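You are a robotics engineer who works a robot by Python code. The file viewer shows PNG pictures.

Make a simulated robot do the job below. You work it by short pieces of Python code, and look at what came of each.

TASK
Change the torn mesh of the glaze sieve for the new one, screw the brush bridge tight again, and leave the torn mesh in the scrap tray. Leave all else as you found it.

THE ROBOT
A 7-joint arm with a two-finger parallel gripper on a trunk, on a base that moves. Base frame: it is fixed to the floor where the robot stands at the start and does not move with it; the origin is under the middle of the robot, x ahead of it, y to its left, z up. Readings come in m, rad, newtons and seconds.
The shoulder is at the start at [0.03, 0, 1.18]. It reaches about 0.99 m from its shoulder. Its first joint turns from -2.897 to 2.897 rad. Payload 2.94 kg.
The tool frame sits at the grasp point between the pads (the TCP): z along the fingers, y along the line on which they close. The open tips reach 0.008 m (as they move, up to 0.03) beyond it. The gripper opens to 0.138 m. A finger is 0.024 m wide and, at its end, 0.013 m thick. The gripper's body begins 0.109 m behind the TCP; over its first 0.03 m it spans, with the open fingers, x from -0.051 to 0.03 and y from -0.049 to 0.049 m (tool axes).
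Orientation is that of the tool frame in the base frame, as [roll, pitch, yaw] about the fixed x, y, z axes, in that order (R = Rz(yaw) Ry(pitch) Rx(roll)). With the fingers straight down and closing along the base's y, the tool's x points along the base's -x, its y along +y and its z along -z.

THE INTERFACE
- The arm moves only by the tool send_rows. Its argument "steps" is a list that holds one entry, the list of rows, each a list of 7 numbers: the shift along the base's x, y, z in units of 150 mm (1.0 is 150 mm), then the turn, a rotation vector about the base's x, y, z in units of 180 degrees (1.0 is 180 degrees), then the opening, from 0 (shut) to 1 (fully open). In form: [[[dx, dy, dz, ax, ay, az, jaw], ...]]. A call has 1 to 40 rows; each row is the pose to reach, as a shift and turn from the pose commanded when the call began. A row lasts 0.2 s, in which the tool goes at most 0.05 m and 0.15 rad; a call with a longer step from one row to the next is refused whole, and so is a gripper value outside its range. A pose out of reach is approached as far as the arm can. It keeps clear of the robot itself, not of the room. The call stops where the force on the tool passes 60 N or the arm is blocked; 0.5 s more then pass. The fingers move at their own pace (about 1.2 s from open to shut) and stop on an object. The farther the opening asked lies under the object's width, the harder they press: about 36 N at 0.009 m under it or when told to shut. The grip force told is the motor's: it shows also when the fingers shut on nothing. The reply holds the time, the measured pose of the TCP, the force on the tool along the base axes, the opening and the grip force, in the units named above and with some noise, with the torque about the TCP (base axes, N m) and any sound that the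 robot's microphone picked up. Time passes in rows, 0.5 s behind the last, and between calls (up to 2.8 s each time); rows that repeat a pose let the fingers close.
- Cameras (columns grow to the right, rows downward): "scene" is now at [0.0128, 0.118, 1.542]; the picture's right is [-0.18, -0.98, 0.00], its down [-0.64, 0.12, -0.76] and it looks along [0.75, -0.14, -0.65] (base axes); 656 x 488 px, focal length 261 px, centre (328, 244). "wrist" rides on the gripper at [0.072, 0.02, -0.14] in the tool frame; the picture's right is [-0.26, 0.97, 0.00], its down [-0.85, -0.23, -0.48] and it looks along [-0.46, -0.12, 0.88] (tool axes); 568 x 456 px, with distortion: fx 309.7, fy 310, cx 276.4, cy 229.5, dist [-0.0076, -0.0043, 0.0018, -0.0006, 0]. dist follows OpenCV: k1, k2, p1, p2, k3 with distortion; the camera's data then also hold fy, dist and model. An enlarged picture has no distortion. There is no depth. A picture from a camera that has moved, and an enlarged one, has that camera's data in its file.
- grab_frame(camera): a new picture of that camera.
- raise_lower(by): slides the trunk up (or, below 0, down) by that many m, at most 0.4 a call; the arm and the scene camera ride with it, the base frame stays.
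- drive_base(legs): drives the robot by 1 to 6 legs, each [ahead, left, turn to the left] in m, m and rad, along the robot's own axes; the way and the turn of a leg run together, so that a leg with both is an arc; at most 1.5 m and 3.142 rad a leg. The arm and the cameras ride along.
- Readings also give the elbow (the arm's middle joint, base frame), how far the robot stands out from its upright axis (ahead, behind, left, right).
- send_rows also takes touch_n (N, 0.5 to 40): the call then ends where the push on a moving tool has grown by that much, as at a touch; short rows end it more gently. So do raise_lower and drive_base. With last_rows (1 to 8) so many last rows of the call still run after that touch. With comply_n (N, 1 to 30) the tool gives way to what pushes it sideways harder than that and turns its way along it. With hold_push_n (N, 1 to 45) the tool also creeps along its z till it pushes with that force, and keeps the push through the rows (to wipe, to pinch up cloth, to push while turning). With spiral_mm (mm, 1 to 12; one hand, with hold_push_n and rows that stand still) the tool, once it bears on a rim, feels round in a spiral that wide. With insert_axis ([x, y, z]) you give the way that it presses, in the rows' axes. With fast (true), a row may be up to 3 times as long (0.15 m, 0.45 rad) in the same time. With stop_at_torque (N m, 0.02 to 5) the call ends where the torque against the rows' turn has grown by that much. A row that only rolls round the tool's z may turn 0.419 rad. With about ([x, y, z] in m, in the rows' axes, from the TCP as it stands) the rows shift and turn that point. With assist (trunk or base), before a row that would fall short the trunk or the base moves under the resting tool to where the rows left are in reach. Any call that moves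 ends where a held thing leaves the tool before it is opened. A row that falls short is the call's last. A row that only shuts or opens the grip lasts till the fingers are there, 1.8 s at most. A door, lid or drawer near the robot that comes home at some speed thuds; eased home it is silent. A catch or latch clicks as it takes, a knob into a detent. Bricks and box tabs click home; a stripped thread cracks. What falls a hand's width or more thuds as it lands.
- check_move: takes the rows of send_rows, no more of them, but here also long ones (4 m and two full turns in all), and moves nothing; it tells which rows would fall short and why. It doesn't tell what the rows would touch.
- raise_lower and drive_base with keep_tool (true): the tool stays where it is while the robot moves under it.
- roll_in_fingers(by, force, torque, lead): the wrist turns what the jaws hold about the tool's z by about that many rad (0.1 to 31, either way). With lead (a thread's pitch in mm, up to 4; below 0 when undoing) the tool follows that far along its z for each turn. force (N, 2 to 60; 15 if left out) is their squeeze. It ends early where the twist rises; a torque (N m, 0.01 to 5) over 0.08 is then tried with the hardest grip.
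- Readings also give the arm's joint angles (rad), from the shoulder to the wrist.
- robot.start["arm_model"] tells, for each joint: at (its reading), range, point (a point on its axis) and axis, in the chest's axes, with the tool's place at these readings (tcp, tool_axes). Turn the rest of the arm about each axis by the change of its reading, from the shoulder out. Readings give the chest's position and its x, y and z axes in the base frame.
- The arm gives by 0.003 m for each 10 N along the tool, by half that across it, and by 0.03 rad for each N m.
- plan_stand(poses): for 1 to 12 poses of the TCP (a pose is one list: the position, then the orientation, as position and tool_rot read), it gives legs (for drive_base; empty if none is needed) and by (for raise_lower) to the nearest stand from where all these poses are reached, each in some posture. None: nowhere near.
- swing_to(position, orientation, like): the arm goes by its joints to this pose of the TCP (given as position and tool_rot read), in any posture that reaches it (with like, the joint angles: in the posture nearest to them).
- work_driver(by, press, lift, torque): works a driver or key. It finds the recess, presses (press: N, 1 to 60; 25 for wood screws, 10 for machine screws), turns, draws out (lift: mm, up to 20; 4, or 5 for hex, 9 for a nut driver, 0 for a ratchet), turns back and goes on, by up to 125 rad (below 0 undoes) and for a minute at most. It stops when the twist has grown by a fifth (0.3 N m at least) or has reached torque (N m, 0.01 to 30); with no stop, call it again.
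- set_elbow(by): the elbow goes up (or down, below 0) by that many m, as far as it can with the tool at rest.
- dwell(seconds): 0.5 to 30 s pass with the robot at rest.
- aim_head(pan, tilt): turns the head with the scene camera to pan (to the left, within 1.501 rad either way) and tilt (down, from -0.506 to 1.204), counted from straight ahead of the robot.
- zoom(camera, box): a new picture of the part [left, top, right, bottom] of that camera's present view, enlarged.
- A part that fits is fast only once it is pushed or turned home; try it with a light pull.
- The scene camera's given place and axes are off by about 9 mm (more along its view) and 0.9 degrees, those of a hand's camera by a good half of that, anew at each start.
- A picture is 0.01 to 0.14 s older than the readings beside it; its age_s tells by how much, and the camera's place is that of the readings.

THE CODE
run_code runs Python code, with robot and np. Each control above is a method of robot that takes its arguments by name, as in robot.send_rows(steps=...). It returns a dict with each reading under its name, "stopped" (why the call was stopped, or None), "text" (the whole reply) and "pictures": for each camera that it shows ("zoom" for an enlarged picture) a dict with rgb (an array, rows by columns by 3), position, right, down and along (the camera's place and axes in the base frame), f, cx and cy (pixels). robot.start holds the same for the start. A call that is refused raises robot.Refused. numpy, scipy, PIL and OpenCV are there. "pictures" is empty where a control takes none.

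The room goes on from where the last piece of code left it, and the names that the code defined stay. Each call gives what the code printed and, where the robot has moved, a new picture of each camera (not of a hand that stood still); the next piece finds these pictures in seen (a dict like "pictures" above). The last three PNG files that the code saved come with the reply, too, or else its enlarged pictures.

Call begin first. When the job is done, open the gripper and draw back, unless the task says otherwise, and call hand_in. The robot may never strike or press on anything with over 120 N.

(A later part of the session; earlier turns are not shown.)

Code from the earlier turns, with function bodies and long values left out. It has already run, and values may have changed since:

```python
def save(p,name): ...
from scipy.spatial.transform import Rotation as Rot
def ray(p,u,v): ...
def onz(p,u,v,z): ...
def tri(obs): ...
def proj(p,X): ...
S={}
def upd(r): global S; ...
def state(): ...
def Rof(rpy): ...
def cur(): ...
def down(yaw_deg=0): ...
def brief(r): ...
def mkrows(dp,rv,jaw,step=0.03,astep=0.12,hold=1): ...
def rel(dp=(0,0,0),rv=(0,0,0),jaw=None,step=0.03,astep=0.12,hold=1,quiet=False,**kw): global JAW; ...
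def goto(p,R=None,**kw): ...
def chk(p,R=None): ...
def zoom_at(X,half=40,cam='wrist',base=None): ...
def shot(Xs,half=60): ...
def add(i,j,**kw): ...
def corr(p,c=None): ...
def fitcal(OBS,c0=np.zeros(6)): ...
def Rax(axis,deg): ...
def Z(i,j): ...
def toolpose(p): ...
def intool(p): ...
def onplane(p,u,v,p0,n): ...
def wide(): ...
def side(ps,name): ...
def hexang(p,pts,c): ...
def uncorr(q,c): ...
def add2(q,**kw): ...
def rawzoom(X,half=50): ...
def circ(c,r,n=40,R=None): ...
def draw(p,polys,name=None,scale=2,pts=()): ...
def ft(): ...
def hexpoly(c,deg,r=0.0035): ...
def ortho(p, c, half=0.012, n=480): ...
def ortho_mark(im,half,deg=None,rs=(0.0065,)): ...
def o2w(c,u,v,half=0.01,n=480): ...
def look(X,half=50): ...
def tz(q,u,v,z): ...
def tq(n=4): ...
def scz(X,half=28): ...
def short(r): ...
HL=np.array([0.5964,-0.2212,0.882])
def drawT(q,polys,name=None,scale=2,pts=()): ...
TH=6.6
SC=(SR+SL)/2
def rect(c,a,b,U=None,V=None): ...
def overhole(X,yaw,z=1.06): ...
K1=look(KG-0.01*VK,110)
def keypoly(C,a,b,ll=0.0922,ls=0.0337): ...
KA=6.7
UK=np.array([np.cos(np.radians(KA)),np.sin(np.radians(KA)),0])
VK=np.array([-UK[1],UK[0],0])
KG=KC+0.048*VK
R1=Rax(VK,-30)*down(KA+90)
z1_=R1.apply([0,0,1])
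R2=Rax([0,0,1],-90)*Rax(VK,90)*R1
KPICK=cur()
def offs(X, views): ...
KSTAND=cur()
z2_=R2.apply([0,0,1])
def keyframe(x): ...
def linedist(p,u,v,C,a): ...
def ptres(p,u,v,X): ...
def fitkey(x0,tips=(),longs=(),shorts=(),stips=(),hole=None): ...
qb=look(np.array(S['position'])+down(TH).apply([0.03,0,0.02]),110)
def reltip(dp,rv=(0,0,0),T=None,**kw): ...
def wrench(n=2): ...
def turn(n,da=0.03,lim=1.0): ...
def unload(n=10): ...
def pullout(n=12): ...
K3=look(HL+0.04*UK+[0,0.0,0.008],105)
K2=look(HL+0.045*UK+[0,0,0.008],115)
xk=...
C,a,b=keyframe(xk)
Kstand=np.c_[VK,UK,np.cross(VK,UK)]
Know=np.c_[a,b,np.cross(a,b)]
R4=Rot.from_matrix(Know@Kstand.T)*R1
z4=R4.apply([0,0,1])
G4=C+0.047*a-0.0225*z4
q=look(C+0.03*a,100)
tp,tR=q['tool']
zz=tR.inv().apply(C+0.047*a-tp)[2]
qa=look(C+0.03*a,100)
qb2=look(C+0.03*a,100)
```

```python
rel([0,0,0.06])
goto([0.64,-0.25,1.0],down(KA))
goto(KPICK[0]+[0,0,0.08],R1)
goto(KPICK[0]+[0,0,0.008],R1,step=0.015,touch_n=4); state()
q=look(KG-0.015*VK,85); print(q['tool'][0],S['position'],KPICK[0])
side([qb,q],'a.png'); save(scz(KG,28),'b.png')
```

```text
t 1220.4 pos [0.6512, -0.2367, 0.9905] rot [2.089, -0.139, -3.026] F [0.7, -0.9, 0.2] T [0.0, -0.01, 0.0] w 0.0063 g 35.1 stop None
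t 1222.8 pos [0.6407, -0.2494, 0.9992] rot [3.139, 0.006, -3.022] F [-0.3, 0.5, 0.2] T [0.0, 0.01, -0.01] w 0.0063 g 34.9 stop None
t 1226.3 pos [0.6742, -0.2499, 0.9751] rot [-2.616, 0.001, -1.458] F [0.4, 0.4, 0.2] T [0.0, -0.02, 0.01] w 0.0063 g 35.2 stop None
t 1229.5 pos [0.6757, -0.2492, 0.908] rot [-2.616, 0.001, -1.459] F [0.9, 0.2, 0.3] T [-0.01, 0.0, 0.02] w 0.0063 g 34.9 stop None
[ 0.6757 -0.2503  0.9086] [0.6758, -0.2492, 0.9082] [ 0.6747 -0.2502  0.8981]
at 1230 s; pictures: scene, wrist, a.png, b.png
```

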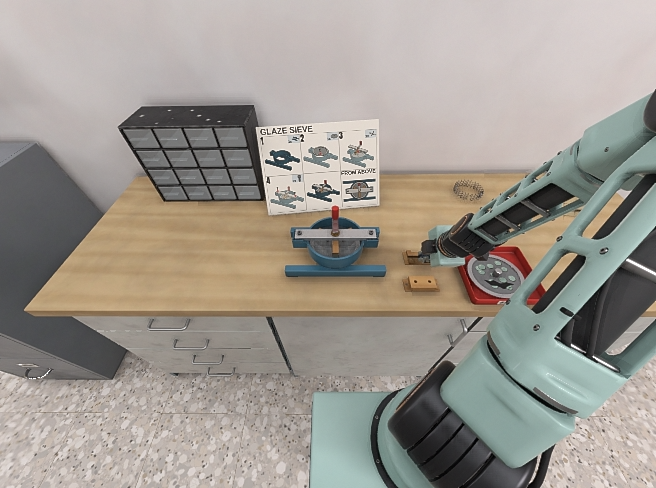

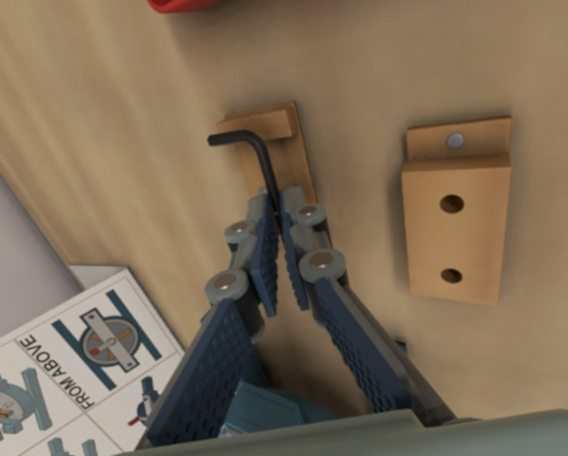

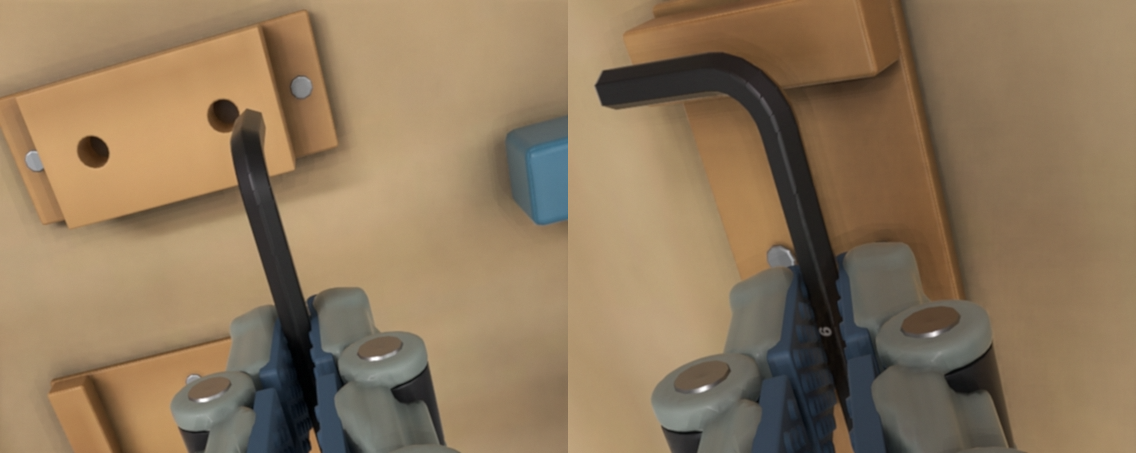

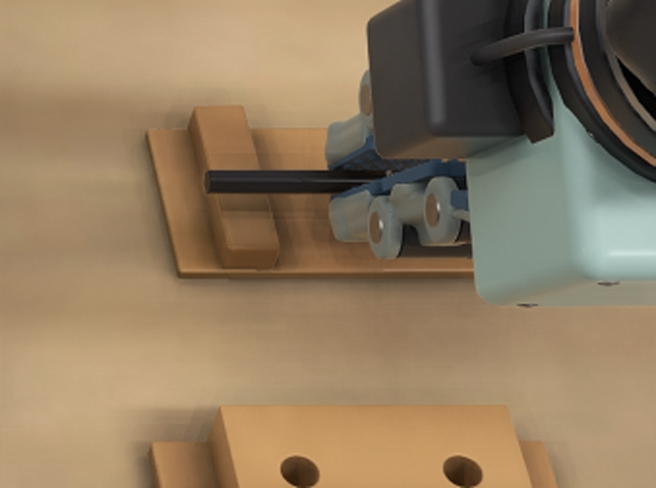

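```python
rel([-0.0011,-0.0006,-0.004],step=0.002)
rel([0,0,-0.010],step=0.0007,hold=0,touch_n=3); print(tq(1))
assert S['position'][2]<0.9015
qa=look(KG-0.015*VK,85)
for j in (0.07,0.105):
    rel(jaw=j,hold=1,quiet=True)
rel(-0.03*z1_,step=0.004)
rel([0,0,0.03]); 
goto([KG[0],KG[1],0.96],down(KA+90),jaw=0.4); state()
K9=look(KG-0.01*VK,110)
save(qa,'a.png'); side([K1,K9],'b.png')
```

```text
t 1230.9 pos [0.6738, -0.2504, 0.9032] rot [-2.616, 0.001, -1.459] F [-0.8, -0.3, -0.1] T [0.03, -0.01, 0.0] w 0.0063 g 35.4 stop None
t 1234.3 pos [0.6741, -0.249, 0.8964] rot [-2.622, 0.0, -1.459] F [0.0, 0.7, 0.4] T [-0.06, 0.0, -0.04] w 0.0063 g 35.6 stop stopped in row 15: the force on the tool changed by as much as was asked; the commanded pose now lies on the row's line, as far along as the tool got
(array([-0.2,  0.1,  0.4]), array([-0.05, -0.02, -0.02]))
t 1238.6 pos [0.6586, -0.2531, 0.9218] rot [-2.622, -0.001, -1.453] F [0.3, 0.5, -0.5] T [-0.01, -0.01, 0.03] w 0.0146 g 0.1 stop None
t 1239.4 pos [0.6584, -0.2535, 0.9513] rot [-2.624, 0.0, -1.455] F [-0.4, -0.3, 0.1] T [0.02, 0.0, 0.0] w 0.0146 g 0.0 stop None
t 1240.8 pos [0.6859, -0.2461, 0.9606] rot [-3.14, -0.003, -1.45] F [0.0, 0.1, -0.3] T [0.02, -0.03, 0.0] w 0.055 g 0.0 stop None
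at 1241 s; pictures: scene, wrist, a.png, b.png
```

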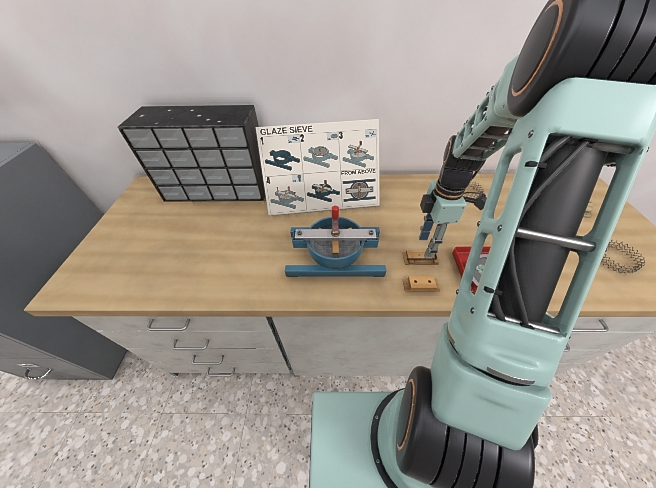

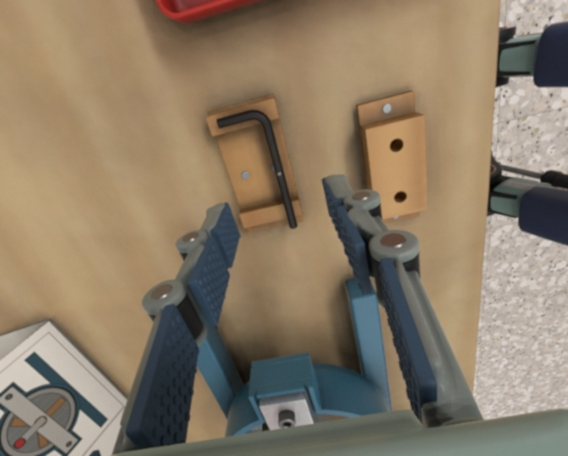

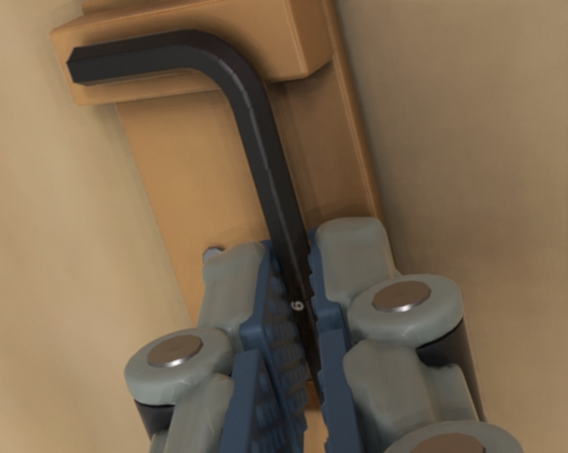

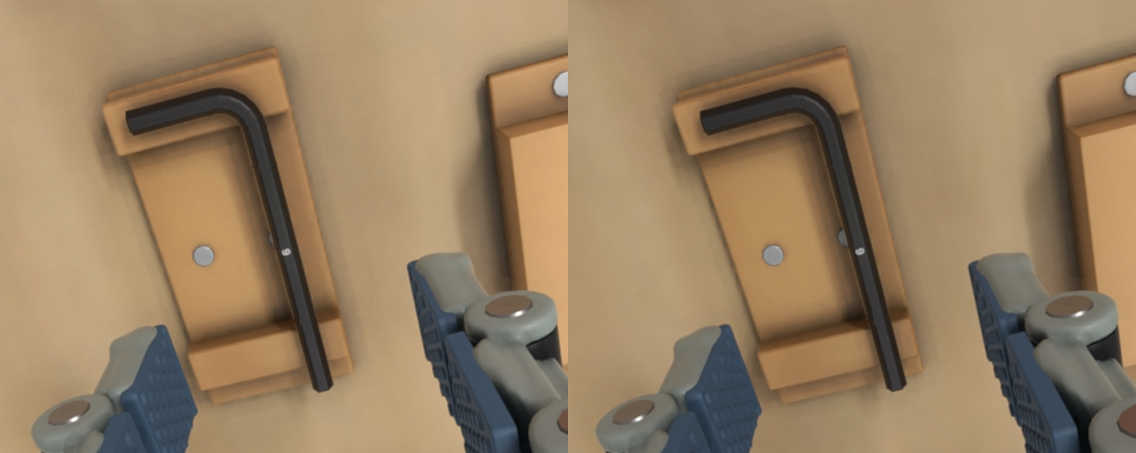

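```python
goto([0.62,-0.22,1.10],down(TH),jaw=1.0)
goto([0.60,0.02,1.12],down(TH)); state()
F1=look(np.r_[SC[:2],0.94],150)
sT=scz([0.652,-0.457,0.88],62)
goto([0.46,-0.26,1.15],down(TH)); state()
sF=scz(SC-[0,0,0.02],62)
save(F1,'a.png'); save(sT,'b.png'); save(sF,'c.png'); print(S['text'])
```

```text
t 1244.5 pos [0.6197, -0.2212, 1.1014] rot [-3.137, 0.01, -3.034] F [0.8, 0.3, -0.2] T [0.02, -0.01, 0.0] w 0.1379 g 0.1 stop None
t 1246.9 pos [0.6028, 0.0198, 1.1208] rot [3.139, -0.004, -3.024] F [-0.3, -0.4, 0.7] T [0.04, 0.01, 0.01] w 0.1379 g 0.1 stop None
t 1250.5 pos [0.4593, -0.2579, 1.1502] rot [3.139, -0.006, -3.024] F [0.0, 0.0, -0.6] T [-0.03, 0.01, -0.04] w 0.1379 g 0.0 stop None
time: 1251.0
position: [0.4594, -0.2577, 1.1503]
tool_rot: [3.14, -0.006, -3.022]
force: [0.4, 0.3, 0.6]
mean force: [-0.4, 0.01, -0.11]
ft_torque: [0.03, -0.02, -0.01]
width: 0.1379
grip_force: 0.1
joint angles: [-0.187, -0.33, -0.555, 2.246, -0.185, 1.189, -0.276]
elbow: [0.1306, -0.2004, 1.5233]
trunk travel left (down, up): [-0.392, 0.061]
robot x, y, heading: [0.179, -0.1604, 0.117]
stands out: [0.319, 0.283, 0.283, 0.283]
chest position: [0.1785, -0.1607, 1.1727]
chest axes: [[0.9932, 0.1168, 0.0], [-0.1168, 0.9932, 0.0], [0.0, 0.0, 1.0]]
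head pan, tilt: [-0.002, 0.852]
at 1251 s; pictures: scene, wrist, a.png, b.png, c.png
```

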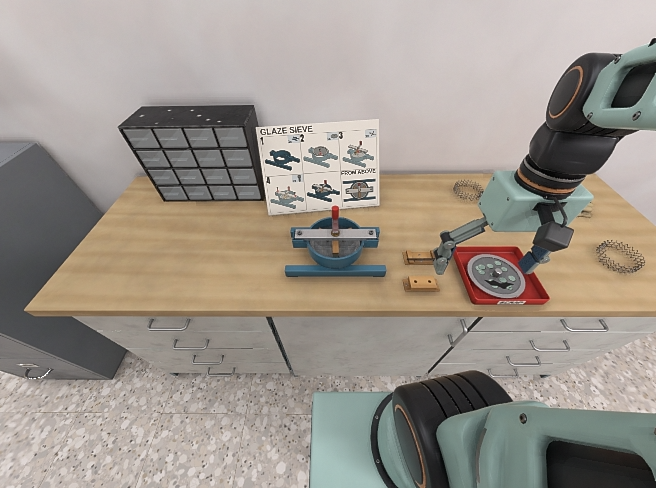

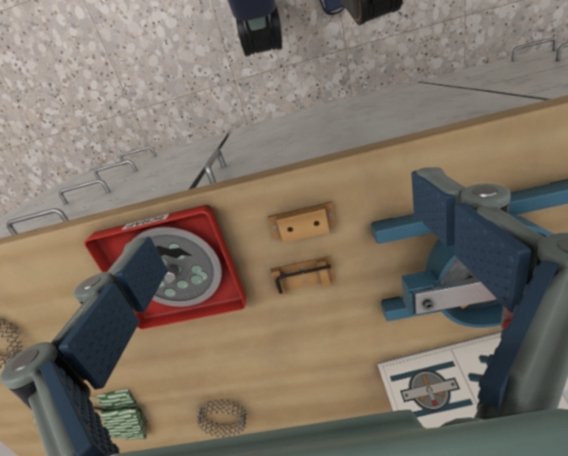

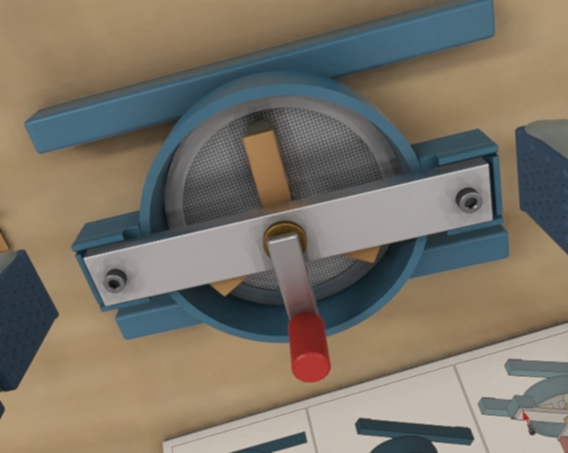

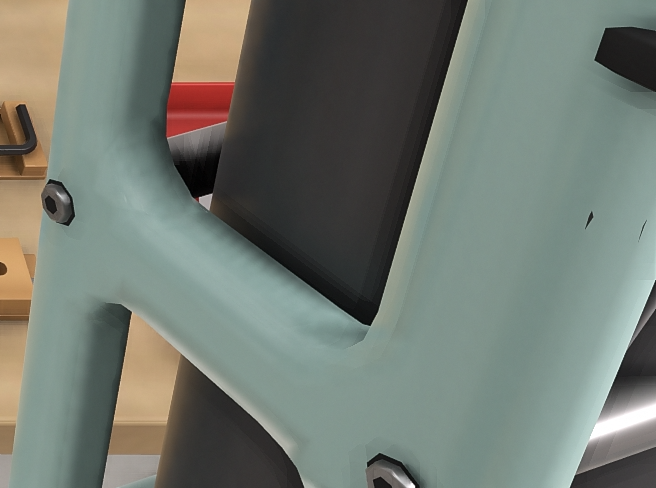

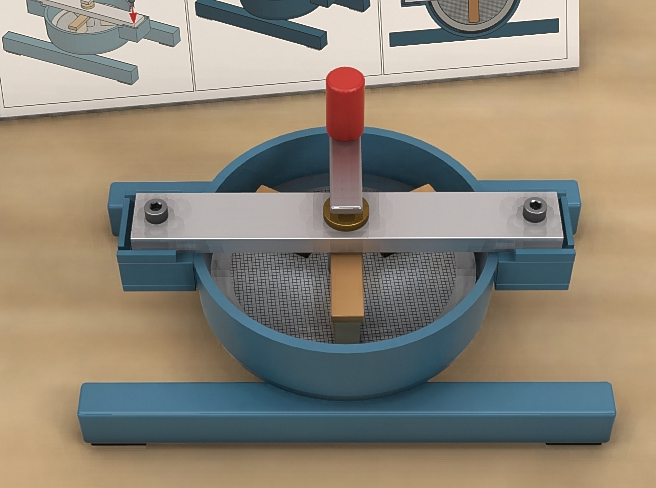

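Request:
hand_in()

```text
Handed in.
```

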